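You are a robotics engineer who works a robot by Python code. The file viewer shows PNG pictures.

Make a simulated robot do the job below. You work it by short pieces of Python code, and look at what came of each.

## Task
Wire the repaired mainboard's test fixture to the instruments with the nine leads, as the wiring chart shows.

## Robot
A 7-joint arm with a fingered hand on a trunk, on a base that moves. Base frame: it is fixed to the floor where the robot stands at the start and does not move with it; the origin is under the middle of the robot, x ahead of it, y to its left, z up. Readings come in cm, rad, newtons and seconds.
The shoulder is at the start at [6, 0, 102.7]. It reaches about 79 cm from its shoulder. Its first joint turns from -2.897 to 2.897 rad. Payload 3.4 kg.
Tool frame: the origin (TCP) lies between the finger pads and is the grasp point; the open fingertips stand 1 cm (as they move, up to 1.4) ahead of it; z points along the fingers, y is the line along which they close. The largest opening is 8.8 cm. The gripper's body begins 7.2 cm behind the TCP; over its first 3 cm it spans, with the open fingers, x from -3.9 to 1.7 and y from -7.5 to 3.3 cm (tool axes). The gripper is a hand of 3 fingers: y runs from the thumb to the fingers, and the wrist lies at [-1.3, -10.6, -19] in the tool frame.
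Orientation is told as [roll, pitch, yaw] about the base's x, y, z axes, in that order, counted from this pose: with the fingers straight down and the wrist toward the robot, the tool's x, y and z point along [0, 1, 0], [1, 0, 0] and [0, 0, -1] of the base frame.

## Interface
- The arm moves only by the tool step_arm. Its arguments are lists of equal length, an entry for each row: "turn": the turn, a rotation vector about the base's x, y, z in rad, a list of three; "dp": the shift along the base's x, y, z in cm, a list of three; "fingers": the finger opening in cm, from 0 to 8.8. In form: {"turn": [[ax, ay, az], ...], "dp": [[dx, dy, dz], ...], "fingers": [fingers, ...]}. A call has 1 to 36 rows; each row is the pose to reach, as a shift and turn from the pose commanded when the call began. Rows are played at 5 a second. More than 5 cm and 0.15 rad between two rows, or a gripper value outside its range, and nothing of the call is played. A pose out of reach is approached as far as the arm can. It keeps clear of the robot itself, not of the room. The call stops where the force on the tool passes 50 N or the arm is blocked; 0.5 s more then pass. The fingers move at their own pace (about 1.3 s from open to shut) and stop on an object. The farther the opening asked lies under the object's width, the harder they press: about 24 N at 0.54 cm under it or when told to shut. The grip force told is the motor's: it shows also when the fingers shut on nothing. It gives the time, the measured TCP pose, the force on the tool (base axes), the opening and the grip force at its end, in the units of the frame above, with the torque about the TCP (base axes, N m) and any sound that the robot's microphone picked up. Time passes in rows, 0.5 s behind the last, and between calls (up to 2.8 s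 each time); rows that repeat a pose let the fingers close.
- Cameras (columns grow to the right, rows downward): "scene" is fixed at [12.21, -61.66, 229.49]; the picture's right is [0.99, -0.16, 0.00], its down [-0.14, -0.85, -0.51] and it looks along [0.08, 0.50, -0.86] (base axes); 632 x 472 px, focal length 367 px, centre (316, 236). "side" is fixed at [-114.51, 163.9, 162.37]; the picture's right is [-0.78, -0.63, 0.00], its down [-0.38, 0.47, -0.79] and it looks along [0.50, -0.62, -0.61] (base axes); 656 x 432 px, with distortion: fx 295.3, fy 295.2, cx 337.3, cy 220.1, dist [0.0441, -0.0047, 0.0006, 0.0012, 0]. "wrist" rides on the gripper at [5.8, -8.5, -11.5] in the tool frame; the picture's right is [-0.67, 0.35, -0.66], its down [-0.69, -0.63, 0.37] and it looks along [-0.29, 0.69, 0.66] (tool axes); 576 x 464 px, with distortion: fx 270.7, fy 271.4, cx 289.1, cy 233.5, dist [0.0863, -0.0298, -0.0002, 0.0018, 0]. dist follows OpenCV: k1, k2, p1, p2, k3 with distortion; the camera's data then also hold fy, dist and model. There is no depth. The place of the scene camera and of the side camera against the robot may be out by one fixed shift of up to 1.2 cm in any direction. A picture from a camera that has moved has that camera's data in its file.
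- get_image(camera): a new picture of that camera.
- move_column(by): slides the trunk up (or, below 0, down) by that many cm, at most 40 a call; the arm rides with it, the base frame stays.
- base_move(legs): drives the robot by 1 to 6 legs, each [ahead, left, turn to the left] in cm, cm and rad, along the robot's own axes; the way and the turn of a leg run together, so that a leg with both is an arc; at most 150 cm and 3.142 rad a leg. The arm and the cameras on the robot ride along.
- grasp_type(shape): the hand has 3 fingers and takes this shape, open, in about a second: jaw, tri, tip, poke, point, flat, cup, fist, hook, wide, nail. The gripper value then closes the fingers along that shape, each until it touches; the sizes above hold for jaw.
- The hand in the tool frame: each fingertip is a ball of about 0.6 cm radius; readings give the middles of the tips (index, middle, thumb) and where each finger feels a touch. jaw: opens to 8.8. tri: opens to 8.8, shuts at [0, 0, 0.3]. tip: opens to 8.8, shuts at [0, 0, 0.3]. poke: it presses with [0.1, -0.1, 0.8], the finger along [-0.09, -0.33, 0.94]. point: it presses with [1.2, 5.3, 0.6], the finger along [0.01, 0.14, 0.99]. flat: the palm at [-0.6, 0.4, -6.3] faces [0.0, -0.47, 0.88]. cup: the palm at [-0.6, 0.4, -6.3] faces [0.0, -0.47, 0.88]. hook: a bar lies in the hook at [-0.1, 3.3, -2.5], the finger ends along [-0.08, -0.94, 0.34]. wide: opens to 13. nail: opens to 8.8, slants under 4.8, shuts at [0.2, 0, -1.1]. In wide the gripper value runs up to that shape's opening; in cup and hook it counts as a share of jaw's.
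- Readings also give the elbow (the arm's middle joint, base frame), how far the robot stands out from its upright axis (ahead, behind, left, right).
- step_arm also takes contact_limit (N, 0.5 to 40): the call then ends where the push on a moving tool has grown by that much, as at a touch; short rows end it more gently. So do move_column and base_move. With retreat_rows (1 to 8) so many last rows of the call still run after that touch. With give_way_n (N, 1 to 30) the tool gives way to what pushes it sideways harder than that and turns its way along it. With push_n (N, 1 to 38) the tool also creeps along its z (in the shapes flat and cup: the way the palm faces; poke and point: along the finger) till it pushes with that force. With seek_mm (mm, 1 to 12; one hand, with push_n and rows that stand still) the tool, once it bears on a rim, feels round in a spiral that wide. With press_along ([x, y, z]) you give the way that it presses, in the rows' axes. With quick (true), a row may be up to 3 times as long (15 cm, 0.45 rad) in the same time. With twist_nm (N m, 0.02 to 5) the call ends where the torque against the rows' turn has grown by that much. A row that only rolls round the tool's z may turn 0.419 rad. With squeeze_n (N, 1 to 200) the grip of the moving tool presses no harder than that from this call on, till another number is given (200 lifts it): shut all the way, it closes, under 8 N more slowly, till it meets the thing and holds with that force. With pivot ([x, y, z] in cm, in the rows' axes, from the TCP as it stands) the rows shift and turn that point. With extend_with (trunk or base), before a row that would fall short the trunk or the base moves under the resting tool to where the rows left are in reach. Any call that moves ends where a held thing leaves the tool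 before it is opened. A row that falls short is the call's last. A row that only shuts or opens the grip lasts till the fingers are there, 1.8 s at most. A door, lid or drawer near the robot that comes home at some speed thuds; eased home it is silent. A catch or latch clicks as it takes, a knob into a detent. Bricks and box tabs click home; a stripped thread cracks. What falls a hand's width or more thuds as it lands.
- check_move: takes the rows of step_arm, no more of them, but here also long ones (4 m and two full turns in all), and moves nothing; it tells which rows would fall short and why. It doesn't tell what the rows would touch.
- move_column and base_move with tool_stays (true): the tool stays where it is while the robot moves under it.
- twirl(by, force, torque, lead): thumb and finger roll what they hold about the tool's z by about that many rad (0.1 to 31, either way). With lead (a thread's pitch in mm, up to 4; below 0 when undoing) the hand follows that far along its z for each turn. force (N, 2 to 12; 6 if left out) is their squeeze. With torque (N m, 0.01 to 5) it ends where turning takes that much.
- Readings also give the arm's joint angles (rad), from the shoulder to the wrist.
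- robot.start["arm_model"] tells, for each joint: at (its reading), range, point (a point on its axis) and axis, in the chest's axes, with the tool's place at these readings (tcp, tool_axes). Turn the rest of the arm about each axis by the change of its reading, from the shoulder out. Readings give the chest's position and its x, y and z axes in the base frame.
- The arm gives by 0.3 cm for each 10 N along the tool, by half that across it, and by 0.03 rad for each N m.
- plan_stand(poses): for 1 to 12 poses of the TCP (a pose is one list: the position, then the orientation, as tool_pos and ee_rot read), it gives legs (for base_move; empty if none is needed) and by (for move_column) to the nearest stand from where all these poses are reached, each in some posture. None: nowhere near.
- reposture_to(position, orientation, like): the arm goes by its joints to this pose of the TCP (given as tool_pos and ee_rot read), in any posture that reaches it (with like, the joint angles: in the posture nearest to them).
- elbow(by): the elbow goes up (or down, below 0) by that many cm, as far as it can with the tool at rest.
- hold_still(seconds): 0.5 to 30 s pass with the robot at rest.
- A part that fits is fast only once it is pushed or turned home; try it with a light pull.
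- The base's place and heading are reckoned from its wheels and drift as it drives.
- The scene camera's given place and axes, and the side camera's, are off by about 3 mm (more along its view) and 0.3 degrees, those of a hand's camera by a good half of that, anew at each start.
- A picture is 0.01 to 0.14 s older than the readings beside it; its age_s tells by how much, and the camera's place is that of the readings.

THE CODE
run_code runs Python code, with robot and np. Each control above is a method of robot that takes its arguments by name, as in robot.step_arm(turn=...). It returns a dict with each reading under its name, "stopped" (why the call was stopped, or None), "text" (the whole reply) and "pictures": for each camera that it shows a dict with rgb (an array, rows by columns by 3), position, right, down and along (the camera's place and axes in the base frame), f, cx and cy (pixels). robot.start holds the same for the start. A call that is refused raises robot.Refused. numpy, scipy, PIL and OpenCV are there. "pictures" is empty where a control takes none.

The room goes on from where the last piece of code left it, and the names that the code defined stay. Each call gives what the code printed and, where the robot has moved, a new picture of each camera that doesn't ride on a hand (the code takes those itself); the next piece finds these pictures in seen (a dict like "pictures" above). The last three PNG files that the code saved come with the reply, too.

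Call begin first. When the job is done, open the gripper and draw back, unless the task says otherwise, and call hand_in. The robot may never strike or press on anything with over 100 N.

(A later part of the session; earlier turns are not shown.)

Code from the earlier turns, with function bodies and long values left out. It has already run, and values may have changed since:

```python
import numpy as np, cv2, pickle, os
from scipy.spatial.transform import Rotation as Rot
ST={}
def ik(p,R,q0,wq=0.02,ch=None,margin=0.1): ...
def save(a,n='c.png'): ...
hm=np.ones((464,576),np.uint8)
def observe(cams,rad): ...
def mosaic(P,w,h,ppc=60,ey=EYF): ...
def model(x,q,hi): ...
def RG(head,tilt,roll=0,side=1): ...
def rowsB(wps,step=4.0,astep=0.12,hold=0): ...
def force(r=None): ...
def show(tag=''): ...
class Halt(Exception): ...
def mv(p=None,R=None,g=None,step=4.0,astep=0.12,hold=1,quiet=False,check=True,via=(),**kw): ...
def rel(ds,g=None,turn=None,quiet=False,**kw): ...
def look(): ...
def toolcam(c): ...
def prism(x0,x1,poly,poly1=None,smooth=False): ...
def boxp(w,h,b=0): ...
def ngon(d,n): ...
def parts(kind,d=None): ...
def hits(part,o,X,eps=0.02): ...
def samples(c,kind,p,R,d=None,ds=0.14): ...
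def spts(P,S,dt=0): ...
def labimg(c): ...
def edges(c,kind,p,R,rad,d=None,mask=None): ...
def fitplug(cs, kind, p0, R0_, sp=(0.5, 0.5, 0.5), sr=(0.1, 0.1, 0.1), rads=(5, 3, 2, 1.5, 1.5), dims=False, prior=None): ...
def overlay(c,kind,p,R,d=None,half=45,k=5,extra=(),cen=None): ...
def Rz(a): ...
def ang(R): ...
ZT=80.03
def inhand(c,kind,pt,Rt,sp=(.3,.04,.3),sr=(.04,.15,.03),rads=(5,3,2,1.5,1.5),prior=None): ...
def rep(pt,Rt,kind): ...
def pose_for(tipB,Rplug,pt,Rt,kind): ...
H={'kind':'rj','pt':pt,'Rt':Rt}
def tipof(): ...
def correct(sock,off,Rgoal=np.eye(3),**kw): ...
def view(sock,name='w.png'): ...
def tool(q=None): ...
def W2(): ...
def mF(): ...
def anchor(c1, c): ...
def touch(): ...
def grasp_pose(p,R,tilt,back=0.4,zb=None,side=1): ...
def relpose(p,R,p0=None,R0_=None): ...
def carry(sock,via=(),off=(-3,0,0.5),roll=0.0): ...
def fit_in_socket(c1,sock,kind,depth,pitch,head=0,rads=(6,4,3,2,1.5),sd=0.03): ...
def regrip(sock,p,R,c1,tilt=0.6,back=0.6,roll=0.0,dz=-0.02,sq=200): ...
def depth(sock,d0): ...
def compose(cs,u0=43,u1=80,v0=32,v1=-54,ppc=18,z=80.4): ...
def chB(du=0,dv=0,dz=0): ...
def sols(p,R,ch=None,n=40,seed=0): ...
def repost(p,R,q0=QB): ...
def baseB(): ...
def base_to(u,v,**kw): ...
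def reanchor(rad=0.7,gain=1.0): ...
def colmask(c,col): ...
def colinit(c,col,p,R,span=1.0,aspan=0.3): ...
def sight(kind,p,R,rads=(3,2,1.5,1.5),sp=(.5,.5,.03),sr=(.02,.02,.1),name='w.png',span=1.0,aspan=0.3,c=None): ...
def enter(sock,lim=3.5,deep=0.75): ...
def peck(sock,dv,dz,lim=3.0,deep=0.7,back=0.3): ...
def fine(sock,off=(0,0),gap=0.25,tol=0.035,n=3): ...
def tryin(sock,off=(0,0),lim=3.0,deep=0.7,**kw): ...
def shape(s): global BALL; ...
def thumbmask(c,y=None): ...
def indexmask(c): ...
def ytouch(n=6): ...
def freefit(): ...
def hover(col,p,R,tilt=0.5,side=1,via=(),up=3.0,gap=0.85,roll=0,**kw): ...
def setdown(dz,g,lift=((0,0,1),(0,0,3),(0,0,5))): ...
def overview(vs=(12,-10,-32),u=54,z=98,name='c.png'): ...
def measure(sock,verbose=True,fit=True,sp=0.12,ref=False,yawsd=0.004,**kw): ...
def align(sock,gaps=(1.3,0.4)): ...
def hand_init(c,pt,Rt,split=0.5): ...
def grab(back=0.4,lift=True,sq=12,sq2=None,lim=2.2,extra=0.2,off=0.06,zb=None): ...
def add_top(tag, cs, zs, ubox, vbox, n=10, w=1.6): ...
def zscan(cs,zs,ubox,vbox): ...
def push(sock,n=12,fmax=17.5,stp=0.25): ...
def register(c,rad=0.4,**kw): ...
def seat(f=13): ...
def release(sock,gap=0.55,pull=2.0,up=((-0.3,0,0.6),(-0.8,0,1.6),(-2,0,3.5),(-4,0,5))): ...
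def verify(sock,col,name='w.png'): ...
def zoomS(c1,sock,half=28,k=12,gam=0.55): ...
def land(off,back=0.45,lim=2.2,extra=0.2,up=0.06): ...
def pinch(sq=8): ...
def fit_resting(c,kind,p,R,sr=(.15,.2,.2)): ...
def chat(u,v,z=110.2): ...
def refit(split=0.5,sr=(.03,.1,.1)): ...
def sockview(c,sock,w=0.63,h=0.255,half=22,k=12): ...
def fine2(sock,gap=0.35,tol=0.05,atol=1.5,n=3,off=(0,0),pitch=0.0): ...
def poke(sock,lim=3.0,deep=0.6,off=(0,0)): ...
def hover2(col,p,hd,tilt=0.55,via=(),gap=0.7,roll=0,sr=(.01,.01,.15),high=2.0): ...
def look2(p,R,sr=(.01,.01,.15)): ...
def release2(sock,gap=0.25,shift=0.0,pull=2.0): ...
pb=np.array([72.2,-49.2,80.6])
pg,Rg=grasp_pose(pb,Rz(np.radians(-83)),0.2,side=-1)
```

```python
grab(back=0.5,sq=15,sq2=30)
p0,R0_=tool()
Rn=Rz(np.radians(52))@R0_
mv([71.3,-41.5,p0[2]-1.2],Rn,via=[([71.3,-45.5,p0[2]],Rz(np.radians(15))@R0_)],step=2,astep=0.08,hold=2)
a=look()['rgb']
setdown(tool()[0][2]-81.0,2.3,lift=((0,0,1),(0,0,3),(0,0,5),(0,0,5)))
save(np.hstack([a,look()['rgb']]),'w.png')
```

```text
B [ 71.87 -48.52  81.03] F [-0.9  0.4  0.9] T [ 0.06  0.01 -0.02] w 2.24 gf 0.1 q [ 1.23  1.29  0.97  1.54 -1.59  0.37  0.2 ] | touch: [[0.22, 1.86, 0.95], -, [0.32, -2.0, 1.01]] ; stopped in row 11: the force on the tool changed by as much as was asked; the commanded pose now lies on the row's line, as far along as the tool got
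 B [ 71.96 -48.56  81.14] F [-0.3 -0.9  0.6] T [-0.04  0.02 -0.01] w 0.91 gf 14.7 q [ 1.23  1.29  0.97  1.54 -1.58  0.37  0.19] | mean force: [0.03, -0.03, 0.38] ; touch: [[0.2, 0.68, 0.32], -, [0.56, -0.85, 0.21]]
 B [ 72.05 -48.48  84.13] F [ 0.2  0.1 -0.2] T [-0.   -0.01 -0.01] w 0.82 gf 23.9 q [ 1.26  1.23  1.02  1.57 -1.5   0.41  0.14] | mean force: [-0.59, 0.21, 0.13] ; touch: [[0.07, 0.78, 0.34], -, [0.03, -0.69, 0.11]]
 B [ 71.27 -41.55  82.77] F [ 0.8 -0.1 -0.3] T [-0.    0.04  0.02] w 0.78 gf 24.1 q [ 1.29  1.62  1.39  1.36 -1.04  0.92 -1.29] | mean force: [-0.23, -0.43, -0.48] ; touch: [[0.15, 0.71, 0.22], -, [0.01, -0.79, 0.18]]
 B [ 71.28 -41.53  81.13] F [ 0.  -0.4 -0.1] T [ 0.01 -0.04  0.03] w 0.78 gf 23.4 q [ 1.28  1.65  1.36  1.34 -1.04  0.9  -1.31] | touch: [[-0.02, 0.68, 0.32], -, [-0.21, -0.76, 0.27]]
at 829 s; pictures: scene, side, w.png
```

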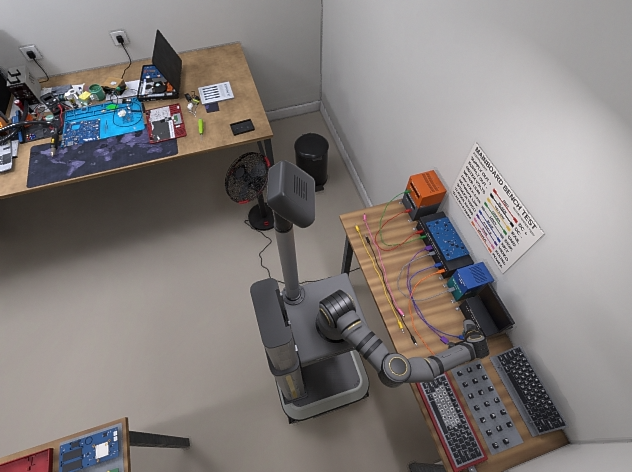

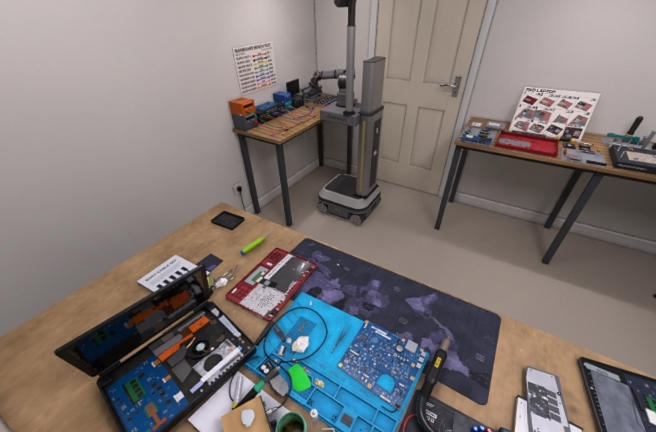

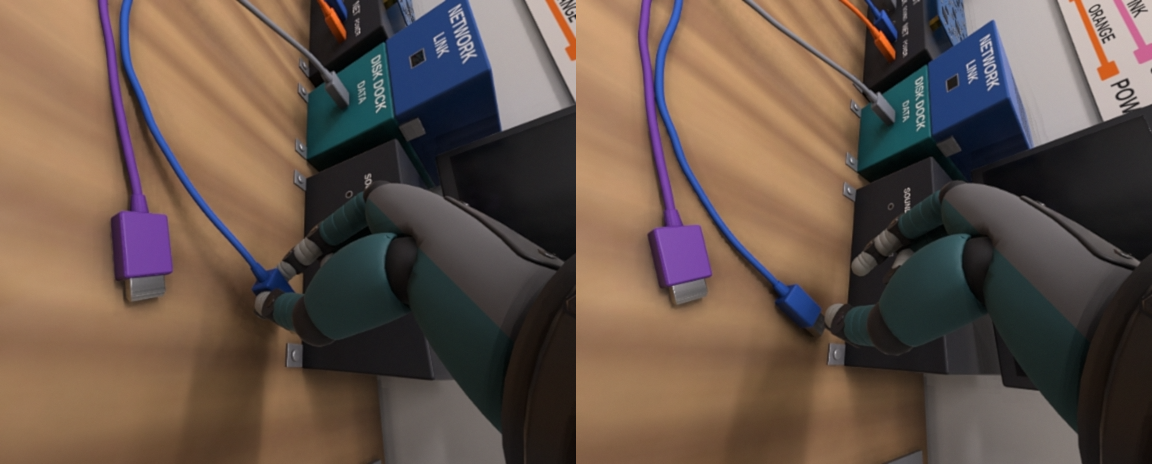

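```python
pics=[look()]
p0,R0_=tool()
mv([64,-45,92],RG(np.radians(100),-0.1),via=[(p0+[-2,0,3],R0_)],hold=2); pics.append(look())
mv([60,-52,92],RG(np.radians(90),-0.1),hold=2); pics.append(look())
save(compose(pics[1:],v0=-10,v1=-60,ppc=28),'top.png'); save(pics[-1]['rgb'],'w.png')
```

```text
B [ 63.89 -45.06  92.  ] F [-0.4  0.4 -0.8] T [-0.   -0.01 -0.01] w 2.45 gf 0.1 q [ 1.64  0.98  1.26  1.97 -1.18  0.45 -0.02] | mean force: [-0.22, -0.24, 0.07]
 B [ 60.04 -52.24  92.13] F [-0.5 -0.3  0.5] T [0.   0.02 0.01] w 2.45 gf 0.1 q [ 1.79  0.97  1.25  1.95 -1.16  0.46 -0.03] | mean force: [-0.47, -0.2, -0.33]
at 833 s; pictures: scene, side, top.png, w.png
```

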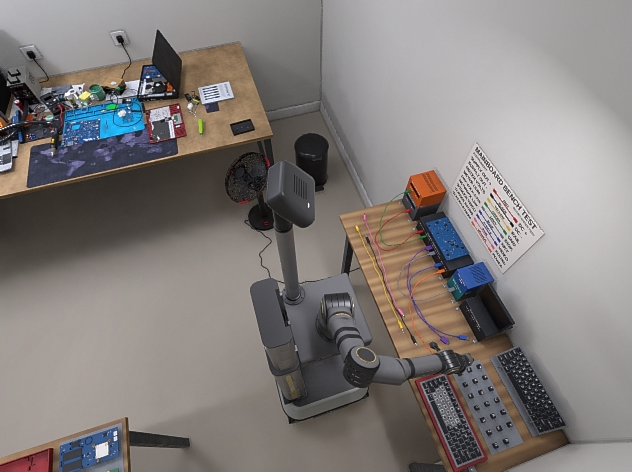

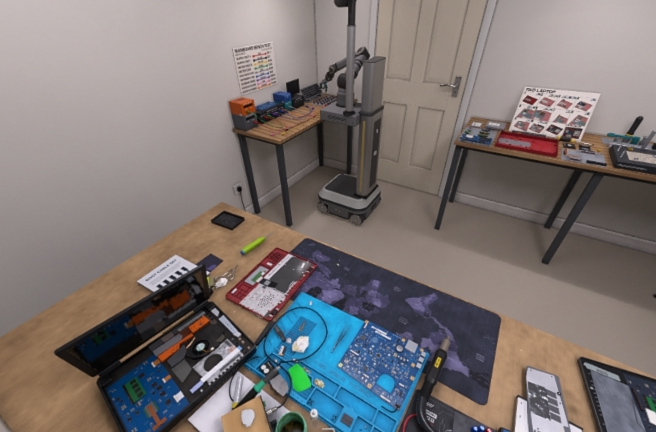

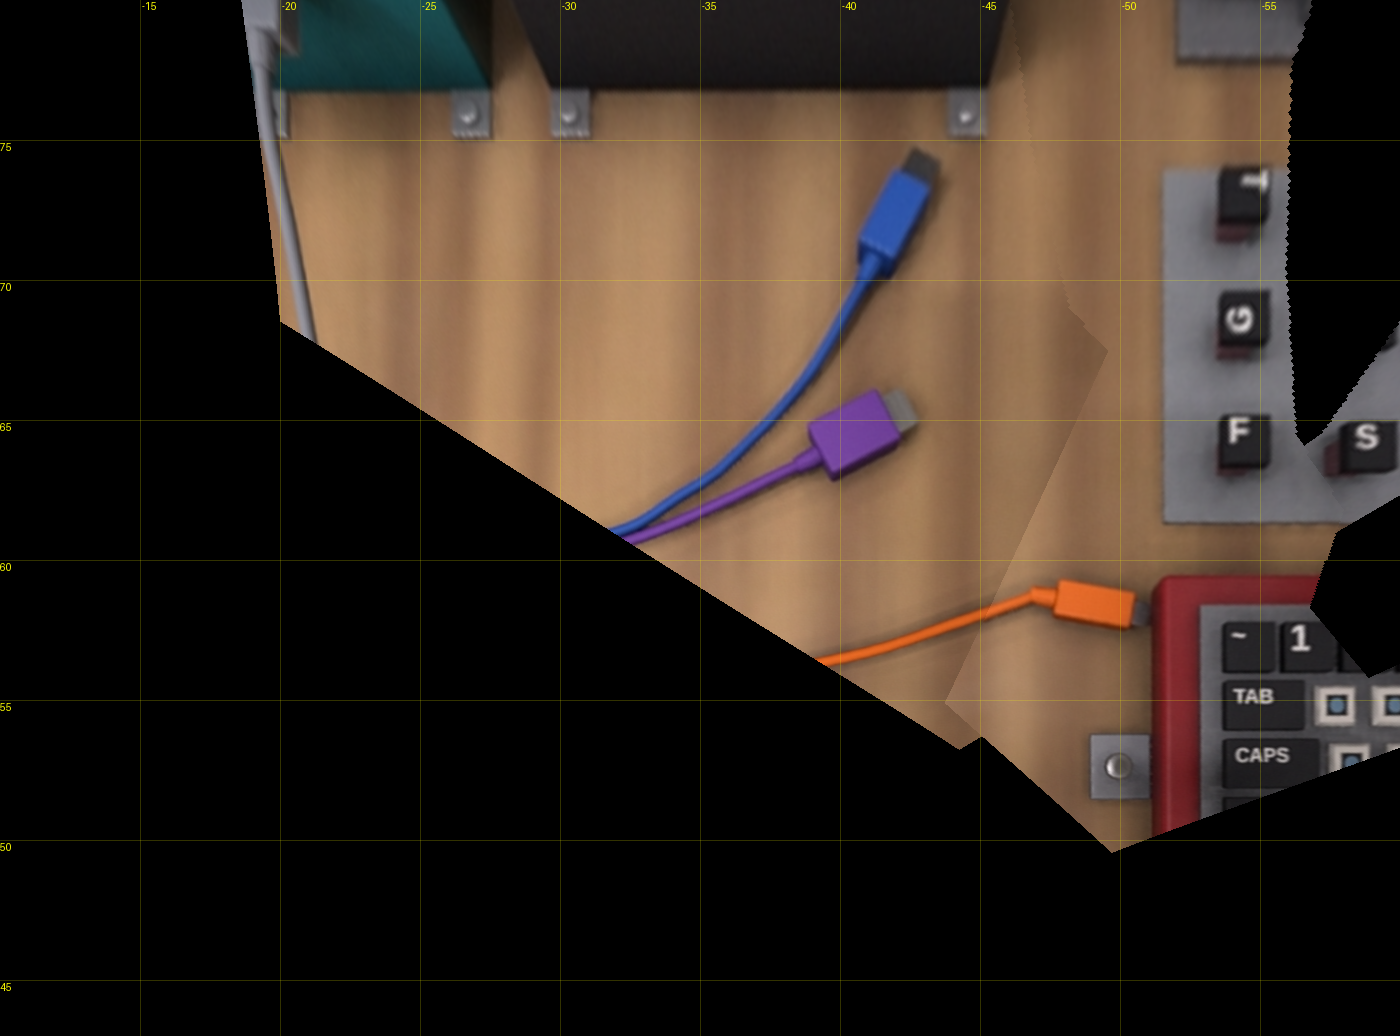

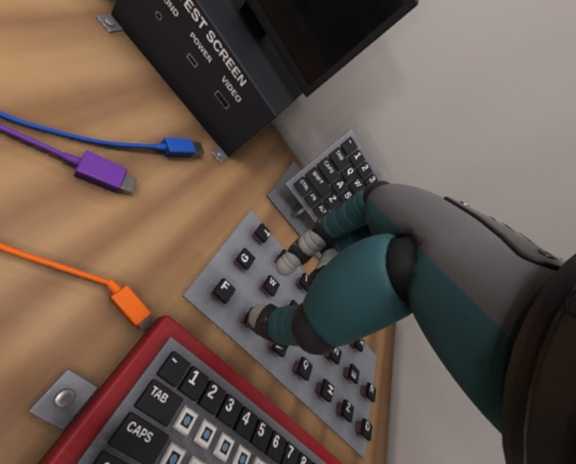

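```python
mv([57,-44,104],RG(np.radians(70),0.0),hold=1)
repost([57,-36,104],RG(0.0,0.3),np.array([0.4,0.3,0.3,2.1,1.8,-0.8,-0.4]))
base_to(18,-17)
mv([64,-33,95],RG(0.0,0.3),hold=2); reanchor(1.0); reanchor()
hover('blue',[72.2,-41.8],np.radians(-28),tilt=0.58,gap=0.75)
ims=[]
for r_ in (0,np.pi/2):
    R_=H['R']@Rot.from_euler('x',r_).as_matrix(); p_=H['p'].copy(); p_[2]=ZT+(0.575 if r_==0 else 0.725); H['c']['pmask']=hm
    p2,R2,d,q=fitplug([H['c']],'rj',p_,R_,sp=(.5,.5,.02),sr=(.02,.02,.1),rads=(4,3,2,1.5)); print(p2.round(2),q); ims.append(overlay(H['c'],'rj',p2,R2,half=50))
save(np.hstack(ims),'z.png')
```

```text
B [ 56.97 -43.74 104.06] F [ 0.6 -0.2  1.1] T [ 0.    0.02 -0.04] w 2.46 gf 0.1 q [ 2.25  0.57  1.86  2.21 -0.89  0.58  0.46] | 
repost q [ 0.28 -0.16  0.24  2.3   2.31 -0.86 -1.  ] 0.0
 B [ 57.   -35.96 103.96] F [-0.5  0.4 -1. ] T [-0.   -0.02 -0.02] w 2.46 gf 0.0 q [ 0.35 -0.16  0.3   2.3   2.32 -0.85 -1.  ] | 
 B [ 57.84 -28.54 104.13] F [-0.6  0.2  0.2] T [-0.02 -0.04  0.01] w 2.46 gf 0.0 q [ 0.35 -0.16  0.3   2.3   2.32 -0.85 -1.  ] | 
 base (array([ 18.023, -16.644]), np.float64(-0.0013962976225213308))
 B [ 64.11 -33.15  94.76] F [0.4 0.  0.3] T [-0.03 -0.02  0.02] w 2.46 gf 0.0 q [ 0.38  0.3   0.23  2.13  1.94 -0.71 -0.68] | mean force: [1.18, -0.3, -0.19]
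register n 11 d [0.035 0.168 0.094] mrad [-0.9 -1.4 -1.8]
register n 11 d [ 0.001  0.003 -0.001] mrad [-0.9 -1.4 -0.9]
 B [ 70.2  -40.69  83.97] F [-0.1  0.1 -0.4] T [-0.   -0.01  0.01] w 2.27 gf 0.1 q [ 0.27  0.9   0.07  1.67  1.74 -0.83  0.03] | mean force: [0.36, -0.14, -0.02]
 plug [ 71.98 -41.93  80.6 ] hpr [-28.1   0.1  -0.4] (88, 0.16)
[ 71.98 -41.94  80.61] (67, 0.13)
[ 71.96 -41.92  80.64] (42, 0.26)
at 843 s; pictures: scene, side, w.png, z.png
```

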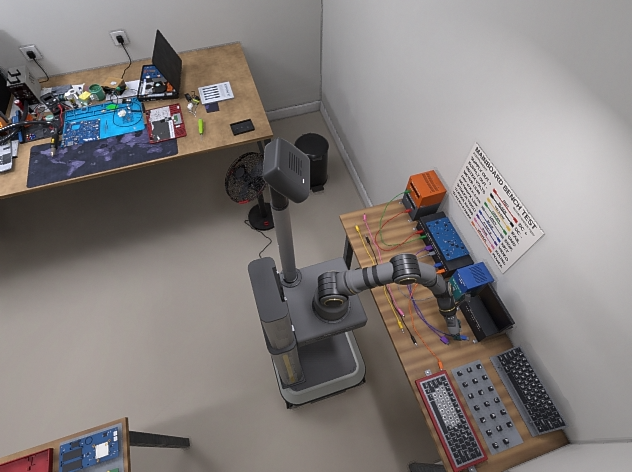

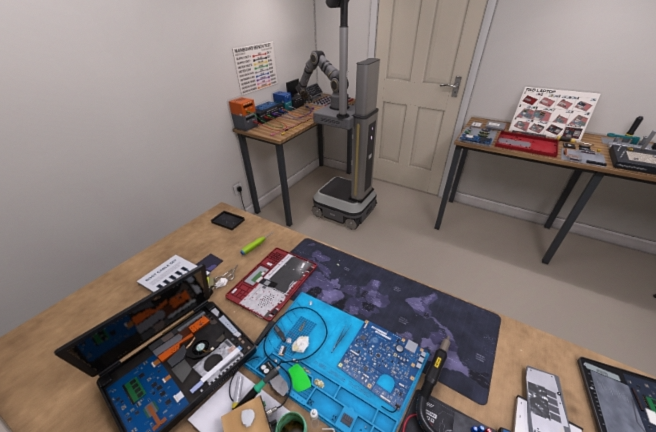

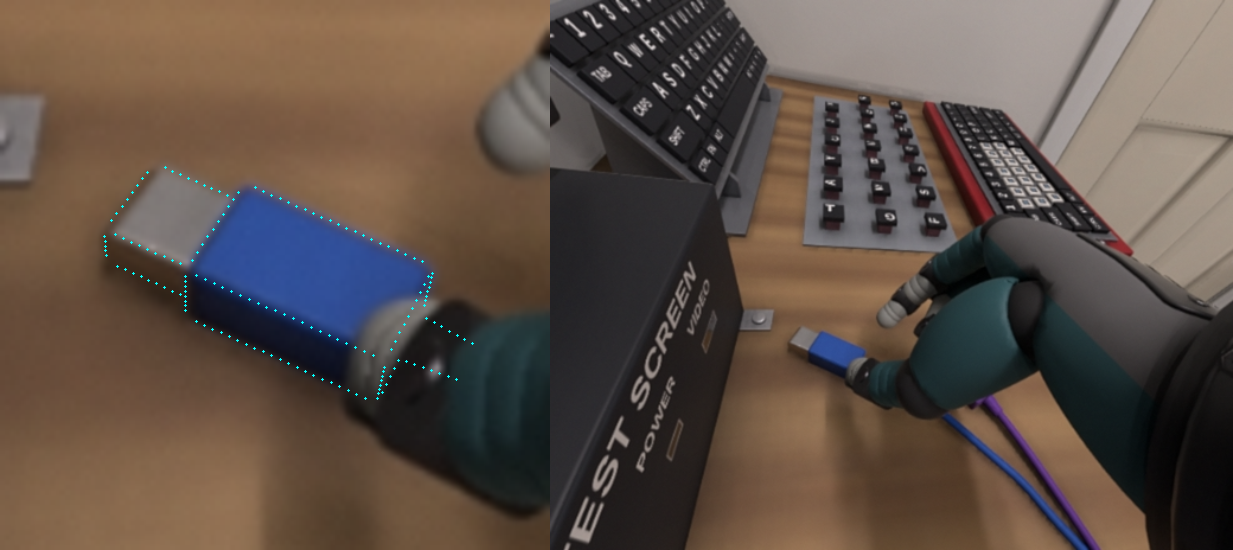

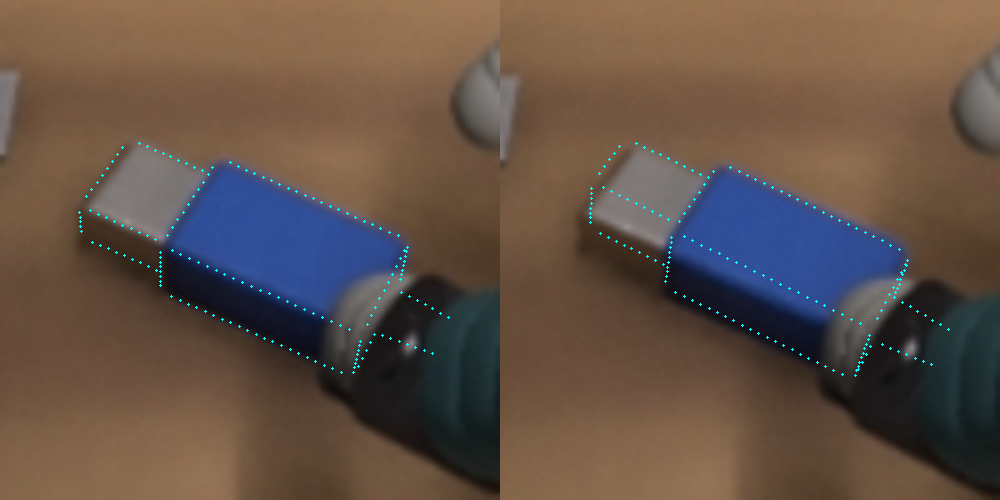

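```python
grab(back=0.65,sq=15,sq2=200,lim=2.4)
carry('LINK',via=[([69.5,-39,90],RG(-0.4,0.58)),([68.5,-31,93.5],RG(-0.2,0.58))],off=(-2.5,0,0.5))
refit(0.4)
measure('LINK',ref=True,yawsd=0.02,sp=0.2)
correct('LINK',[-1.2,0,0],Rot.from_euler('y',0.01).as_matrix()); measure('LINK')
fine2('LINK',gap=0.45,pitch=0.5); view('LINK','v.png')
```

```text
B [ 71.31 -41.68  81.06] F [-0.6  0.2  1.6] T [ 0.03 -0.01  0.  ] w 2.27 gf 0.0 q [ 0.28  1.01  0.06  1.57  1.71 -0.81  0.05] | touch: [[-0.41, 1.75, 0.88], -, [-0.37, -1.96, 0.91]] ; stopped in row 10: the force on the tool changed by as much as was asked; the commanded pose now lies on the row's line, as far along as the tool got
 B [ 71.34 -41.7   81.11] F [ 0.6  0.  -0.2] T [ 0.02 -0.02  0.01] w 1.24 gf 7.2 q [ 0.28  1.01  0.06  1.56  1.71 -0.81  0.05] | mean force: [0.0, -0.01, 0.41] ; touch: [[0.0, 0.61, 0.31], -, [0.09, -0.78, 0.12]]
 in tool [ 0.441 -0.093  0.567] axis [ 0.835 -0.008  0.55 ] | bench tip [ 74.317 -43.153  80.88 ] head/pitch/roll deg [-27.6   0.   -0.3]
(92, 0.14) touch [-0.085 -0.065] [[0.02, 1.09, 0.25], [-0.62, -0.17, -4.97], [0.06, -1.15, 0.17]]
 B [ 71.25 -41.76  84.19] F [ 1.   0.5 -0.6] T [-0.02  0.01  0.  ] w 1.27 gf 11.2 q [ 0.3   0.92  0.07  1.61  1.75 -0.82 -0.01] | mean force: [0.0, 0.39, 0.31] ; touch: [[-0.02, 0.62, 0.3], -, [0.09, -0.76, 0.18]]
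 in tool [ 0.447 -0.083  0.535] axis [ 0.843 -0.012  0.537] | bench tip [ 74.215 -43.204  84.03 ] head/pitch/roll deg [-27.3  -0.8  -0.2]
(90, 0.24) touch [-0.078 -0.072] [[0.02, 1.09, 0.25], [-0.62, -0.17, -4.97], [0.06, -1.15, 0.17]]
 B [ 71.41 -22.75  91.21] F [ 0.7  0.5 -0.9] T [-0.02 -0.02  0.03] w 1.09 gf 10.1 q [ 0.08  0.56  0.23  2.    1.63 -0.82 -0.02] | mean force: [0.37, 0.08, -0.38] ; touch: [[-0.01, 0.78, 0.23], -, [0.08, -0.78, 0.22]]
 in tool [ 0.464 -0.054  0.627] axis [ 0.856 -0.022  0.517] | bench tip [ 74.771 -22.685  91.008] head/pitch/roll deg [ 0.5 -1.6 -0.3]
(92, 0.19) touch [-0.052 -0.067] [[0.02, 1.09, 0.25], [-0.62, -0.17, -4.97], [0.06, -1.15, 0.17]]
 tip [-2.46  0.14  0.29] hpr [ 0.6 -1.7 -0.2] (92, 0.22) lm 11 d [ 0.07 -0.14 -0.06] pt [ 0.47 -0.06  0.62] ax [ 0.857 -0.025  0.515] w 1.09 gf 10.1
 tip [-1.2  -0.07  0.02] hpr [0.1 1.  0.5] (84, 0.21) lm 7 d [ 0.11 -0.01 -0.03] pt [ 0.46 -0.05  0.62] ax [ 0.855 -0.024  0.518] w 1.09 gf 10.9
 tip [-0.39  0.06  0.01] hpr [0.1 0.9 0.5] (82, 0.21) lm 6 d [-0.09 -0.02 -0.13] pt [ 0.47 -0.06  0.6 ] ax [ 0.856 -0.024  0.516] w 1.09 gf 10.9
 tip [-0.46 -0.07 -0.01] hpr [0.1 0.8 0.5] (87, 0.25) lm 6 d [ 0.09 -0.02 -0.18] pt [ 0.47 -0.06  0.6 ] ax [ 0.857 -0.023  0.515] w 1.09 gf 10.7
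 tip [-0.47  0.02  0.02] hpr [0.  0.8 0.5] (86, 0.27) lm 6 d [-0.04  0.02 -0.12] pt [ 0.47 -0.07  0.6 ] ax [ 0.857 -0.023  0.515] w 1.09 gf 11.2
at 857 s; pictures: scene, side, w.png, v.png
```

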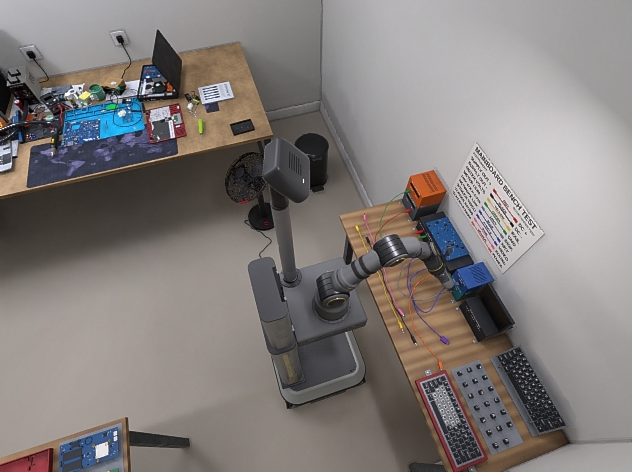

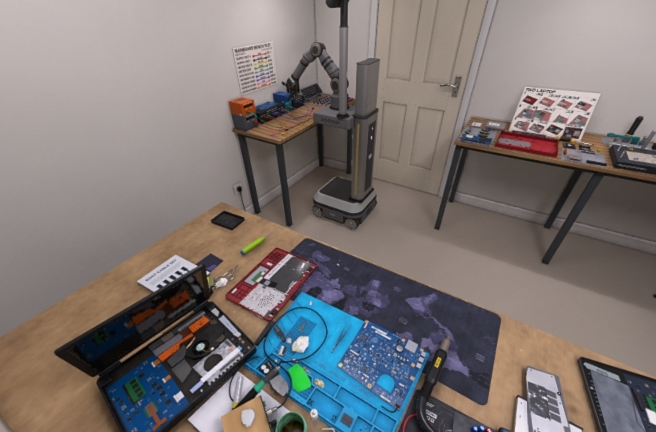

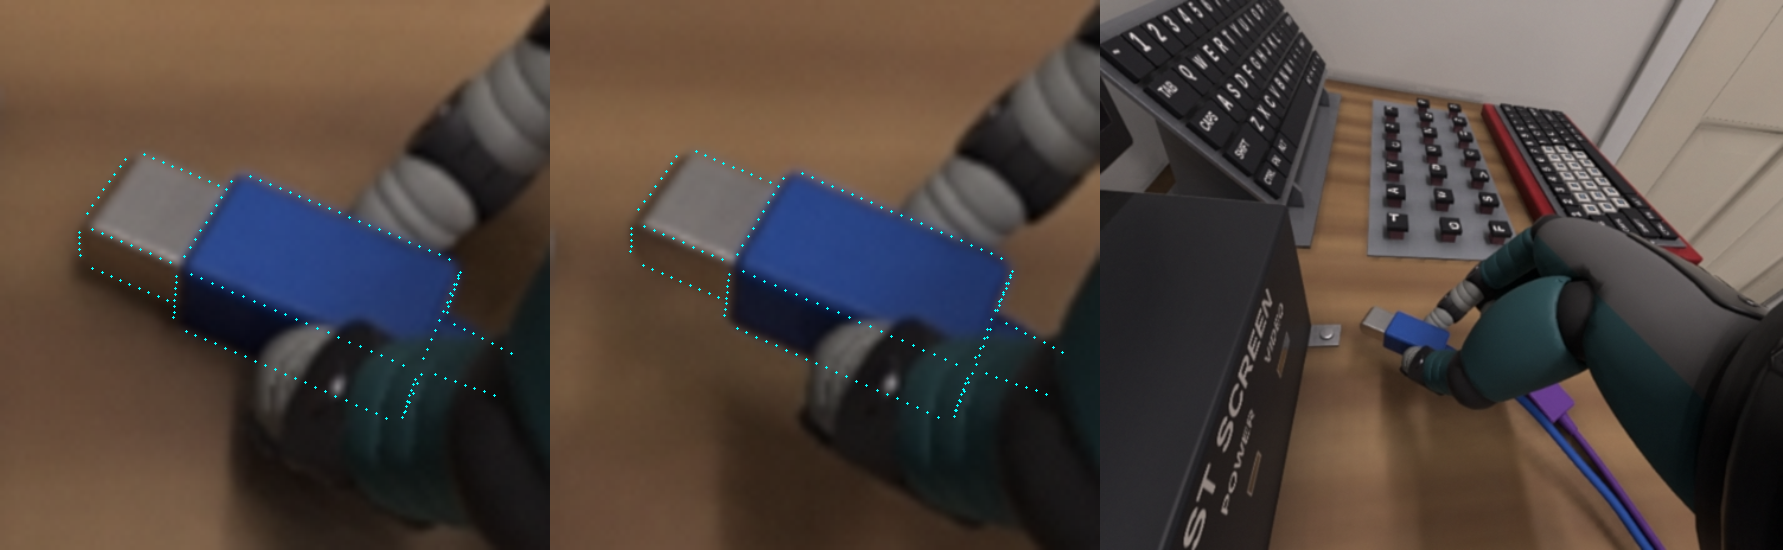

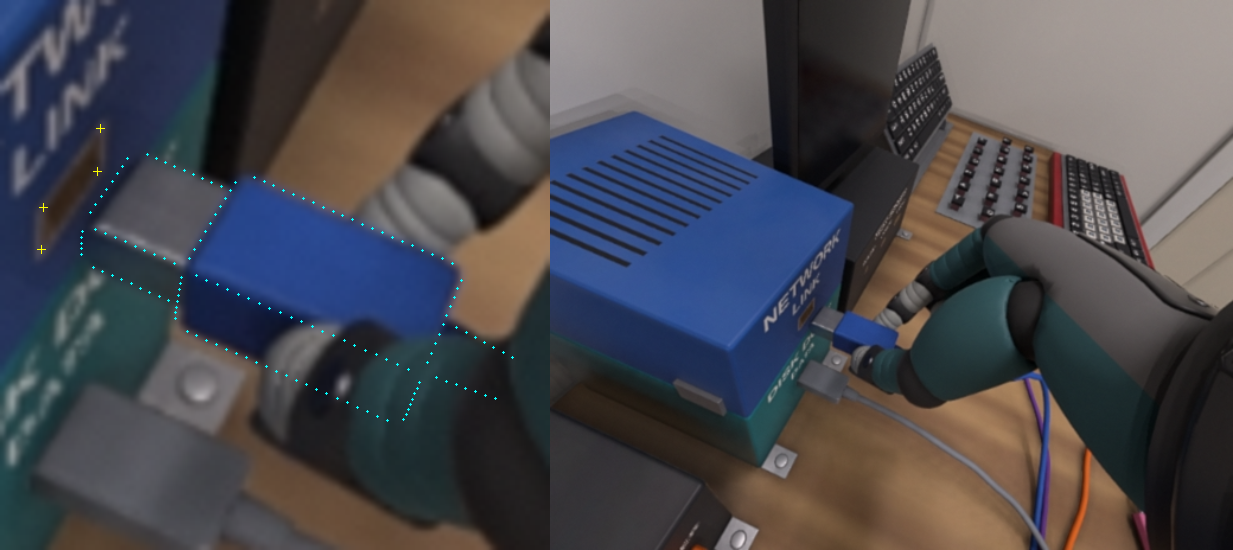

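```python
d=poke('LINK',lim=3.5,deep=0.7); print(d,mF().round(1))
if d>0.12:
    s=push('LINK',n=10,stp=0.24)
    if s:
        seat(); release('LINK',gap=0.6); verify('LINK','blue','v.png')
```

```text
B [ 74.21 -22.94  91.31] F [-0.5 -0.8  1.1] T [-0.01 -0.03 -0.01] w 1.01 gf 20.5 q [ 0.1   0.64  0.25  1.83  1.74 -0.84 -0.2 ] | touch: [[0.01, 0.72, 0.29], -, [-0.01, -0.8, 0.18]] ; stopped in row 10: the force on the tool changed by as much as was asked; the commanded pose now lies on the row's line, as far along as the tool got
 tip [0.34 0.02 0.09] hpr [0.  0.9 0.5] (76, 0.28) lm 4 d [ 0.14 -0.05 -0.24] pt [ 0.43 -0.06  0.57] ax [ 0.856 -0.023  0.516] w 1.01 gf 20.5
0.3449600065832499 [-0.5 -0.8  1.1]
 F [-3.  -1.1  0.2] [[0.0, 0.68, 0.34], None, [-0.04, -0.92, 0.15]] []  tip [ 0.49 -0.    0.03] hpr [0.1 2.1 0.4] (71, 0.31) lm 4 d [ 0.03 -0.1  -0.13] pt [ 0.39 -0.07  0.55] ax [ 0.845 -0.023  0.534] w 0.98 gf 24.3
 F [-4.3 -0.2  0.2] [[-0.07, 0.71, 0.31], None, [-0.02, -0.73, 0.25]] []  tip [ 0.61 -0.03 -0.02] hpr [0.1 2.8 0.4] (66, 0.27) lm 4 d [-0.02 -0.12 -0.17] pt [ 0.33 -0.06  0.54] ax [ 0.838 -0.023  0.545] w 0.99 gf 23.9
 F [-6.6 -0.4  0.4] [[-0.04, 0.67, 0.25], None, [-0.01, -0.82, 0.18]] []  tip [0.65 0.01 0.04] hpr [0.1 2.  0.3] (69, 0.25) lm 4 d [-0.03 -0.12 -0.17] pt [ 0.34 -0.07  0.52] ax [ 0.846 -0.023  0.533] w 0.98 gf 24.5
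 F [-10.3  -0.    0.3] [[0.08, 0.73, 0.3], None, [0.02, -0.68, 0.2]] []  tip [ 0.76 -0.04 -0.02] hpr [0.  3.2 0.3] (66, 0.25) lm 4 d [ 0.02 -0.09 -0.1 ] pt [ 0.27 -0.06  0.5 ] ax [ 0.835 -0.023  0.55 ] w 0.96 gf 24.2
 F [-12.2  -0.2   0.5] [[0.01, 0.8, 0.3], None, [-0.01, -0.69, 0.16]] []  tip [ 0.81 -0.02 -0.01] hpr [0.1 3.6 0. ] (68, 0.26) lm 4 d [ 0.01  0.02 -0.1 ] pt [ 0.26 -0.05  0.43] ax [ 0.832 -0.023  0.554] w 0.95 gf 24.5
 F [-11.7   0.8   0.2] [[-0.02, 0.73, 0.29], None, [0.05, -0.76, 0.18]] ['heard: snap']  tip [1.28 0.09 0.11] hpr [ 0.1  1.6 -0. ] (50, 0.22) lm 0 d [ 0.04 -0.06 -0.02] pt [ 0.27 -0.04  0.43] ax [ 0.851 -0.023  0.524] w 0.95 gf 24.3
 F [-14.3   0.6  -0.9] [[-0.06, 0.81, 0.21], None, [-0.06, -0.61, 0.11]] []  tip [1.3  0.07 0.11] hpr [-0.1  1.1  0. ] (50, 0.19) lm 0 d [ 0.04 -0.06 -0.02] pt [ 0.23 -0.02  0.45] ax [ 0.856 -0.023  0.516] w 0.95 gf 24.4
 pull test [ 2.4  1.6 -1.2] None
 B [ 75.06 -22.95  91.1 ] F [0.  0.2 0.9] T [0.   0.01 0.  ] w 2.1 gf 0.0 q [ 0.1   0.66  0.25  1.79  1.75 -0.85 -0.22] | mean force: [0.01, 0.1, -0.3]
 B [ 71.09 -22.87  96.07] F [ 0.5 -0.7 -0.6] T [-0.01 -0.01  0.03] w 2.1 gf 0.0 q [ 0.13  0.42  0.29  1.98  1.84 -0.85 -0.27] | 
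register n 7 d [ 0.04  -0.039 -0.094] mrad [-0.6  0.4  0.2]
 gap to the front -0.04 (114, 0.27)
at 876 s; pictures: scene, side, z.png, w.png, v.png
```

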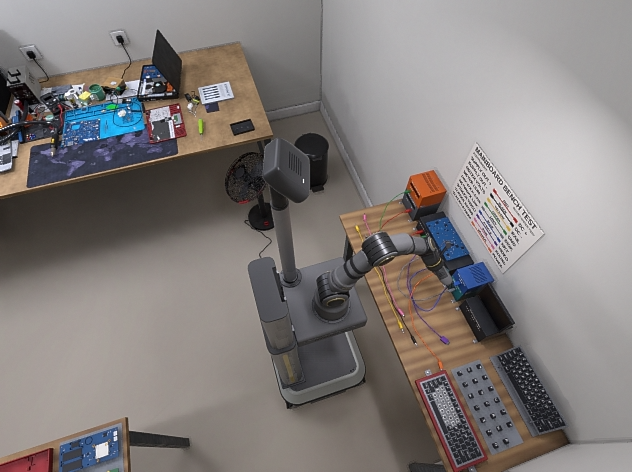

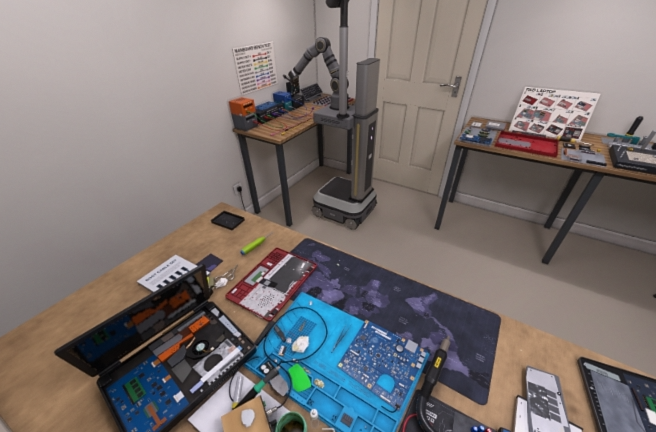

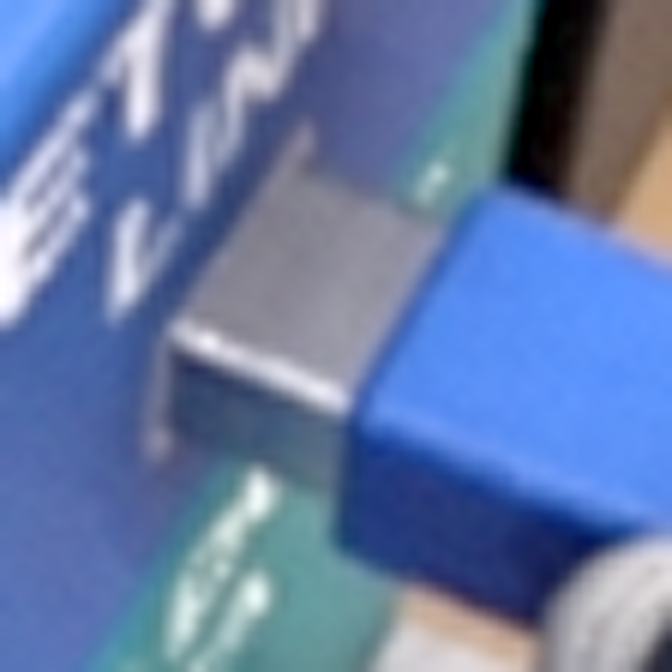

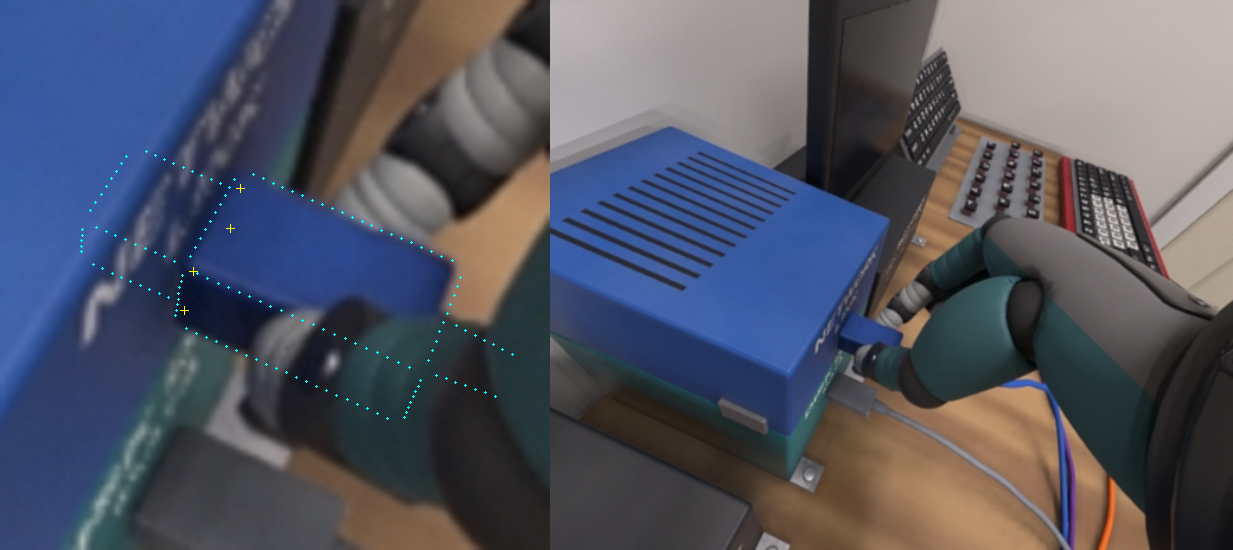

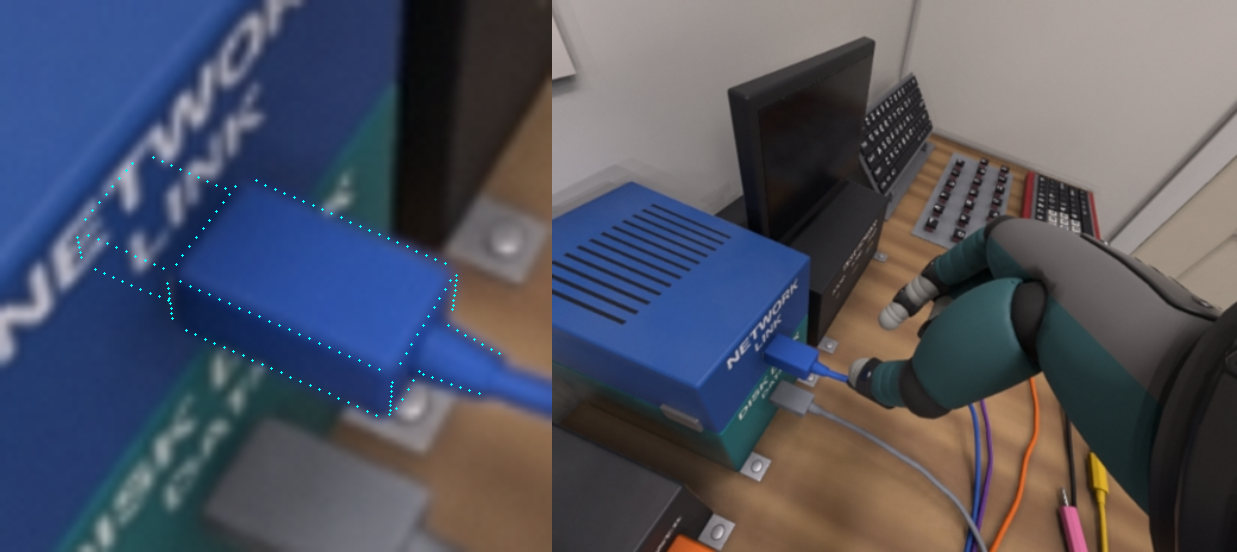

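```python
pics=[]
mv([62,-24,99],RG(0.3,0.25),via=[([67,-23,99],RG(0,0.5))],hold=2); pics.append(look())
for p_,hd,t in(([58,-34,97],0.4,0.15),([57,-44,95],0.3,0.15)):
    try:
        mv(p_,RG(hd,t),hold=2); pics.append(look())
    except Exception as e: print(p_,e)
save(compose(pics,v0=5,v1=-60,ppc=23),'top.png'); save(np.hstack([pics[0]['rgb'],pics[-1]['rgb']]),'w.png')
```

```text
B [ 61.99 -24.14  99.07] F [-0.6 -0.5 -0.3] T [ 0.02 -0.02 -0.02] w 2.1 gf 0.1 q [ 0.26  0.03  0.3   2.29  2.11 -0.68 -0.97] | mean force: [-0.49, 0.13, -0.49]
 B [ 57.85 -33.89  96.9 ] F [0.2 0.4 0.1] T [-0.02  0.01 -0.03] w 2.1 gf 0.0 q [ 0.44  0.02  0.11  2.37  2.03 -0.43 -1.29] | mean force: [0.26, -0.9, -0.26]
 B [ 57.01 -43.86  95.05] F [0.  0.8 0. ] T [-0.02  0.02  0.04] w 2.1 gf 0.0 q [ 0.59  0.21 -0.02  2.2   2.   -0.3  -1.4 ] | mean force: [0.27, -0.36, -0.31]
at 880 s; pictures: scene, side, top.png, w.png
```

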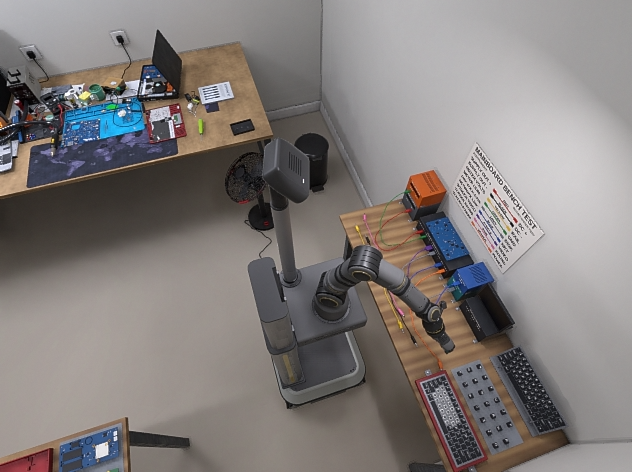

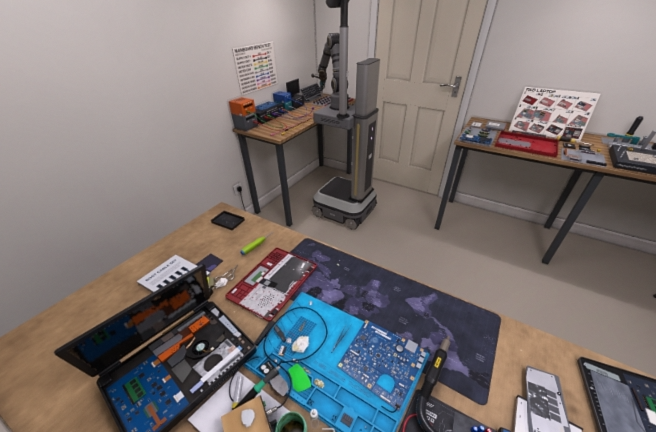

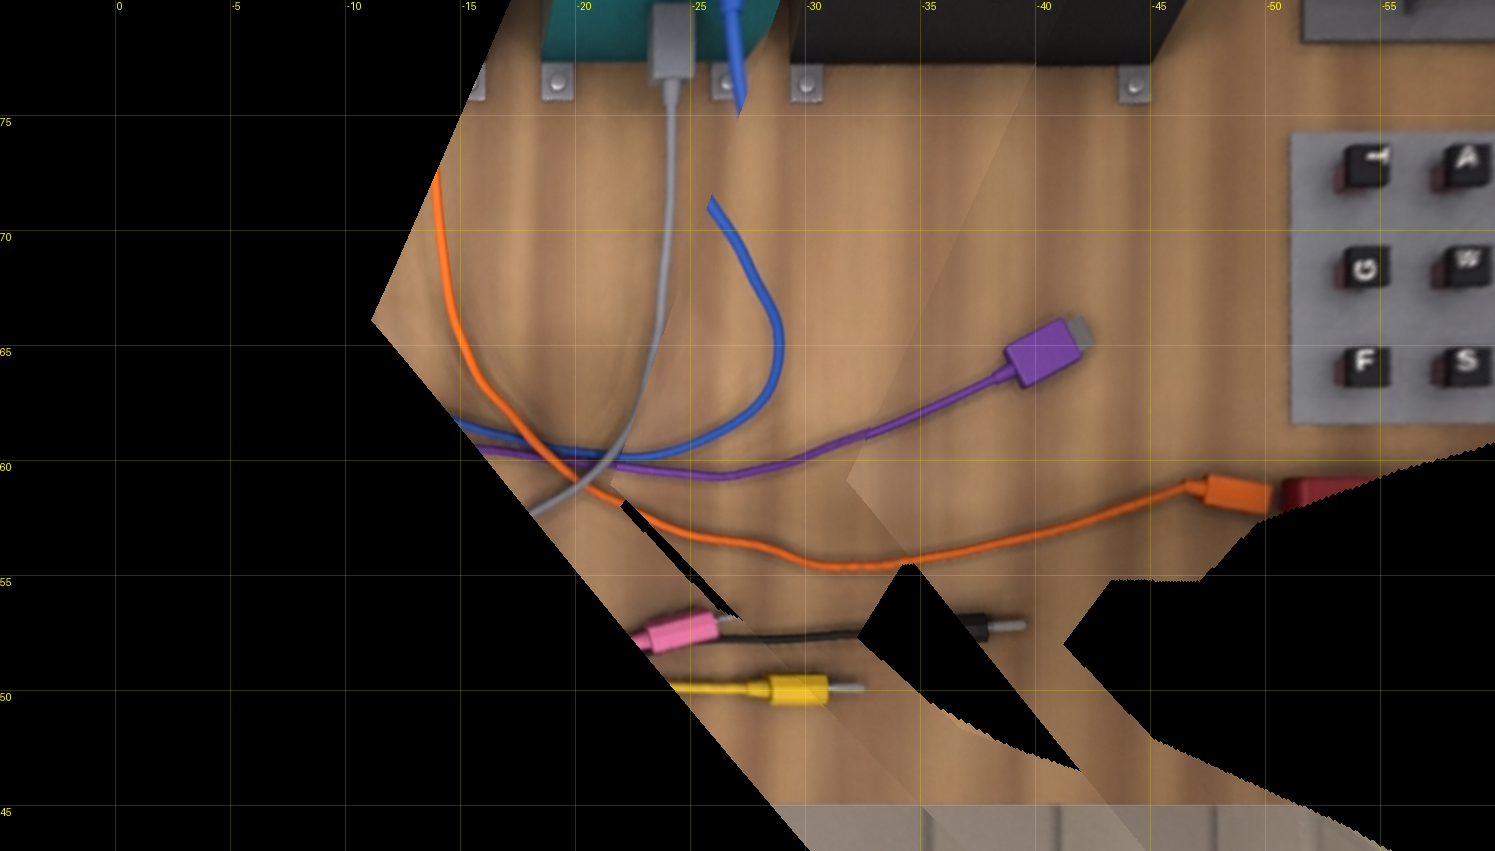

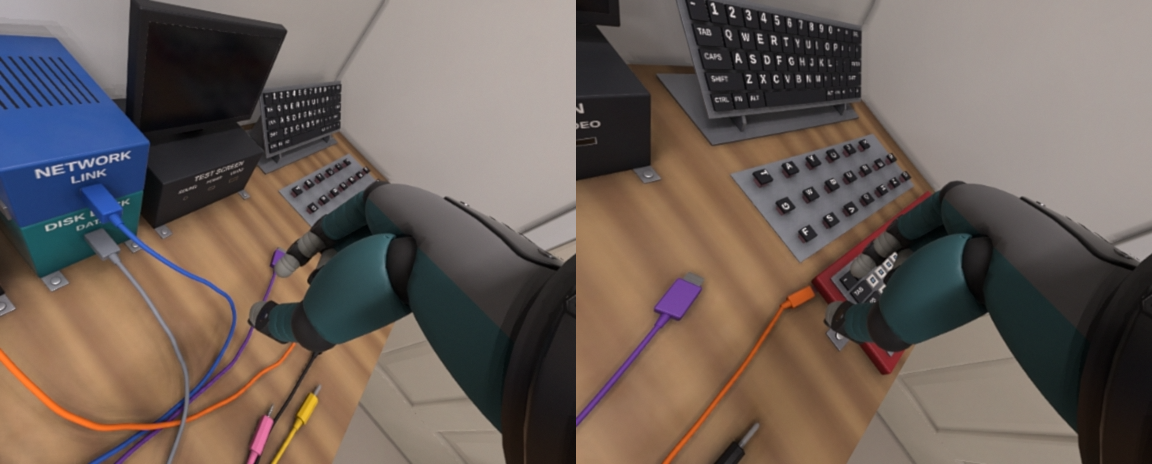

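```python
hover('purple',[64.6,-40.3],np.radians(-62),tilt=0.6,gap=0.75,via=[([60,-40,91],RG(-0.5,0.5))])
print(H['p'],np.degrees(ang(H['R'])))
```

```text
B [ 63.68 -38.55  83.95] F [ 0.2  0.2 -0.1] T [ 0.01 -0.03  0.01] w 2.69 gf 0.1 q [ 0.17  0.95  0.03  1.56  2.21 -1.17  0.2 ] | mean force: [0.58, 0.35, -0.46]
 plug [ 64.58 -40.55  80.49] hpr [-62.2   0.   -0.3] (97, 0.12)
[ 64.579 -40.552  80.492] [-62.173   0.022  -0.289]
at 884 s; pictures: scene, side, w.png
```

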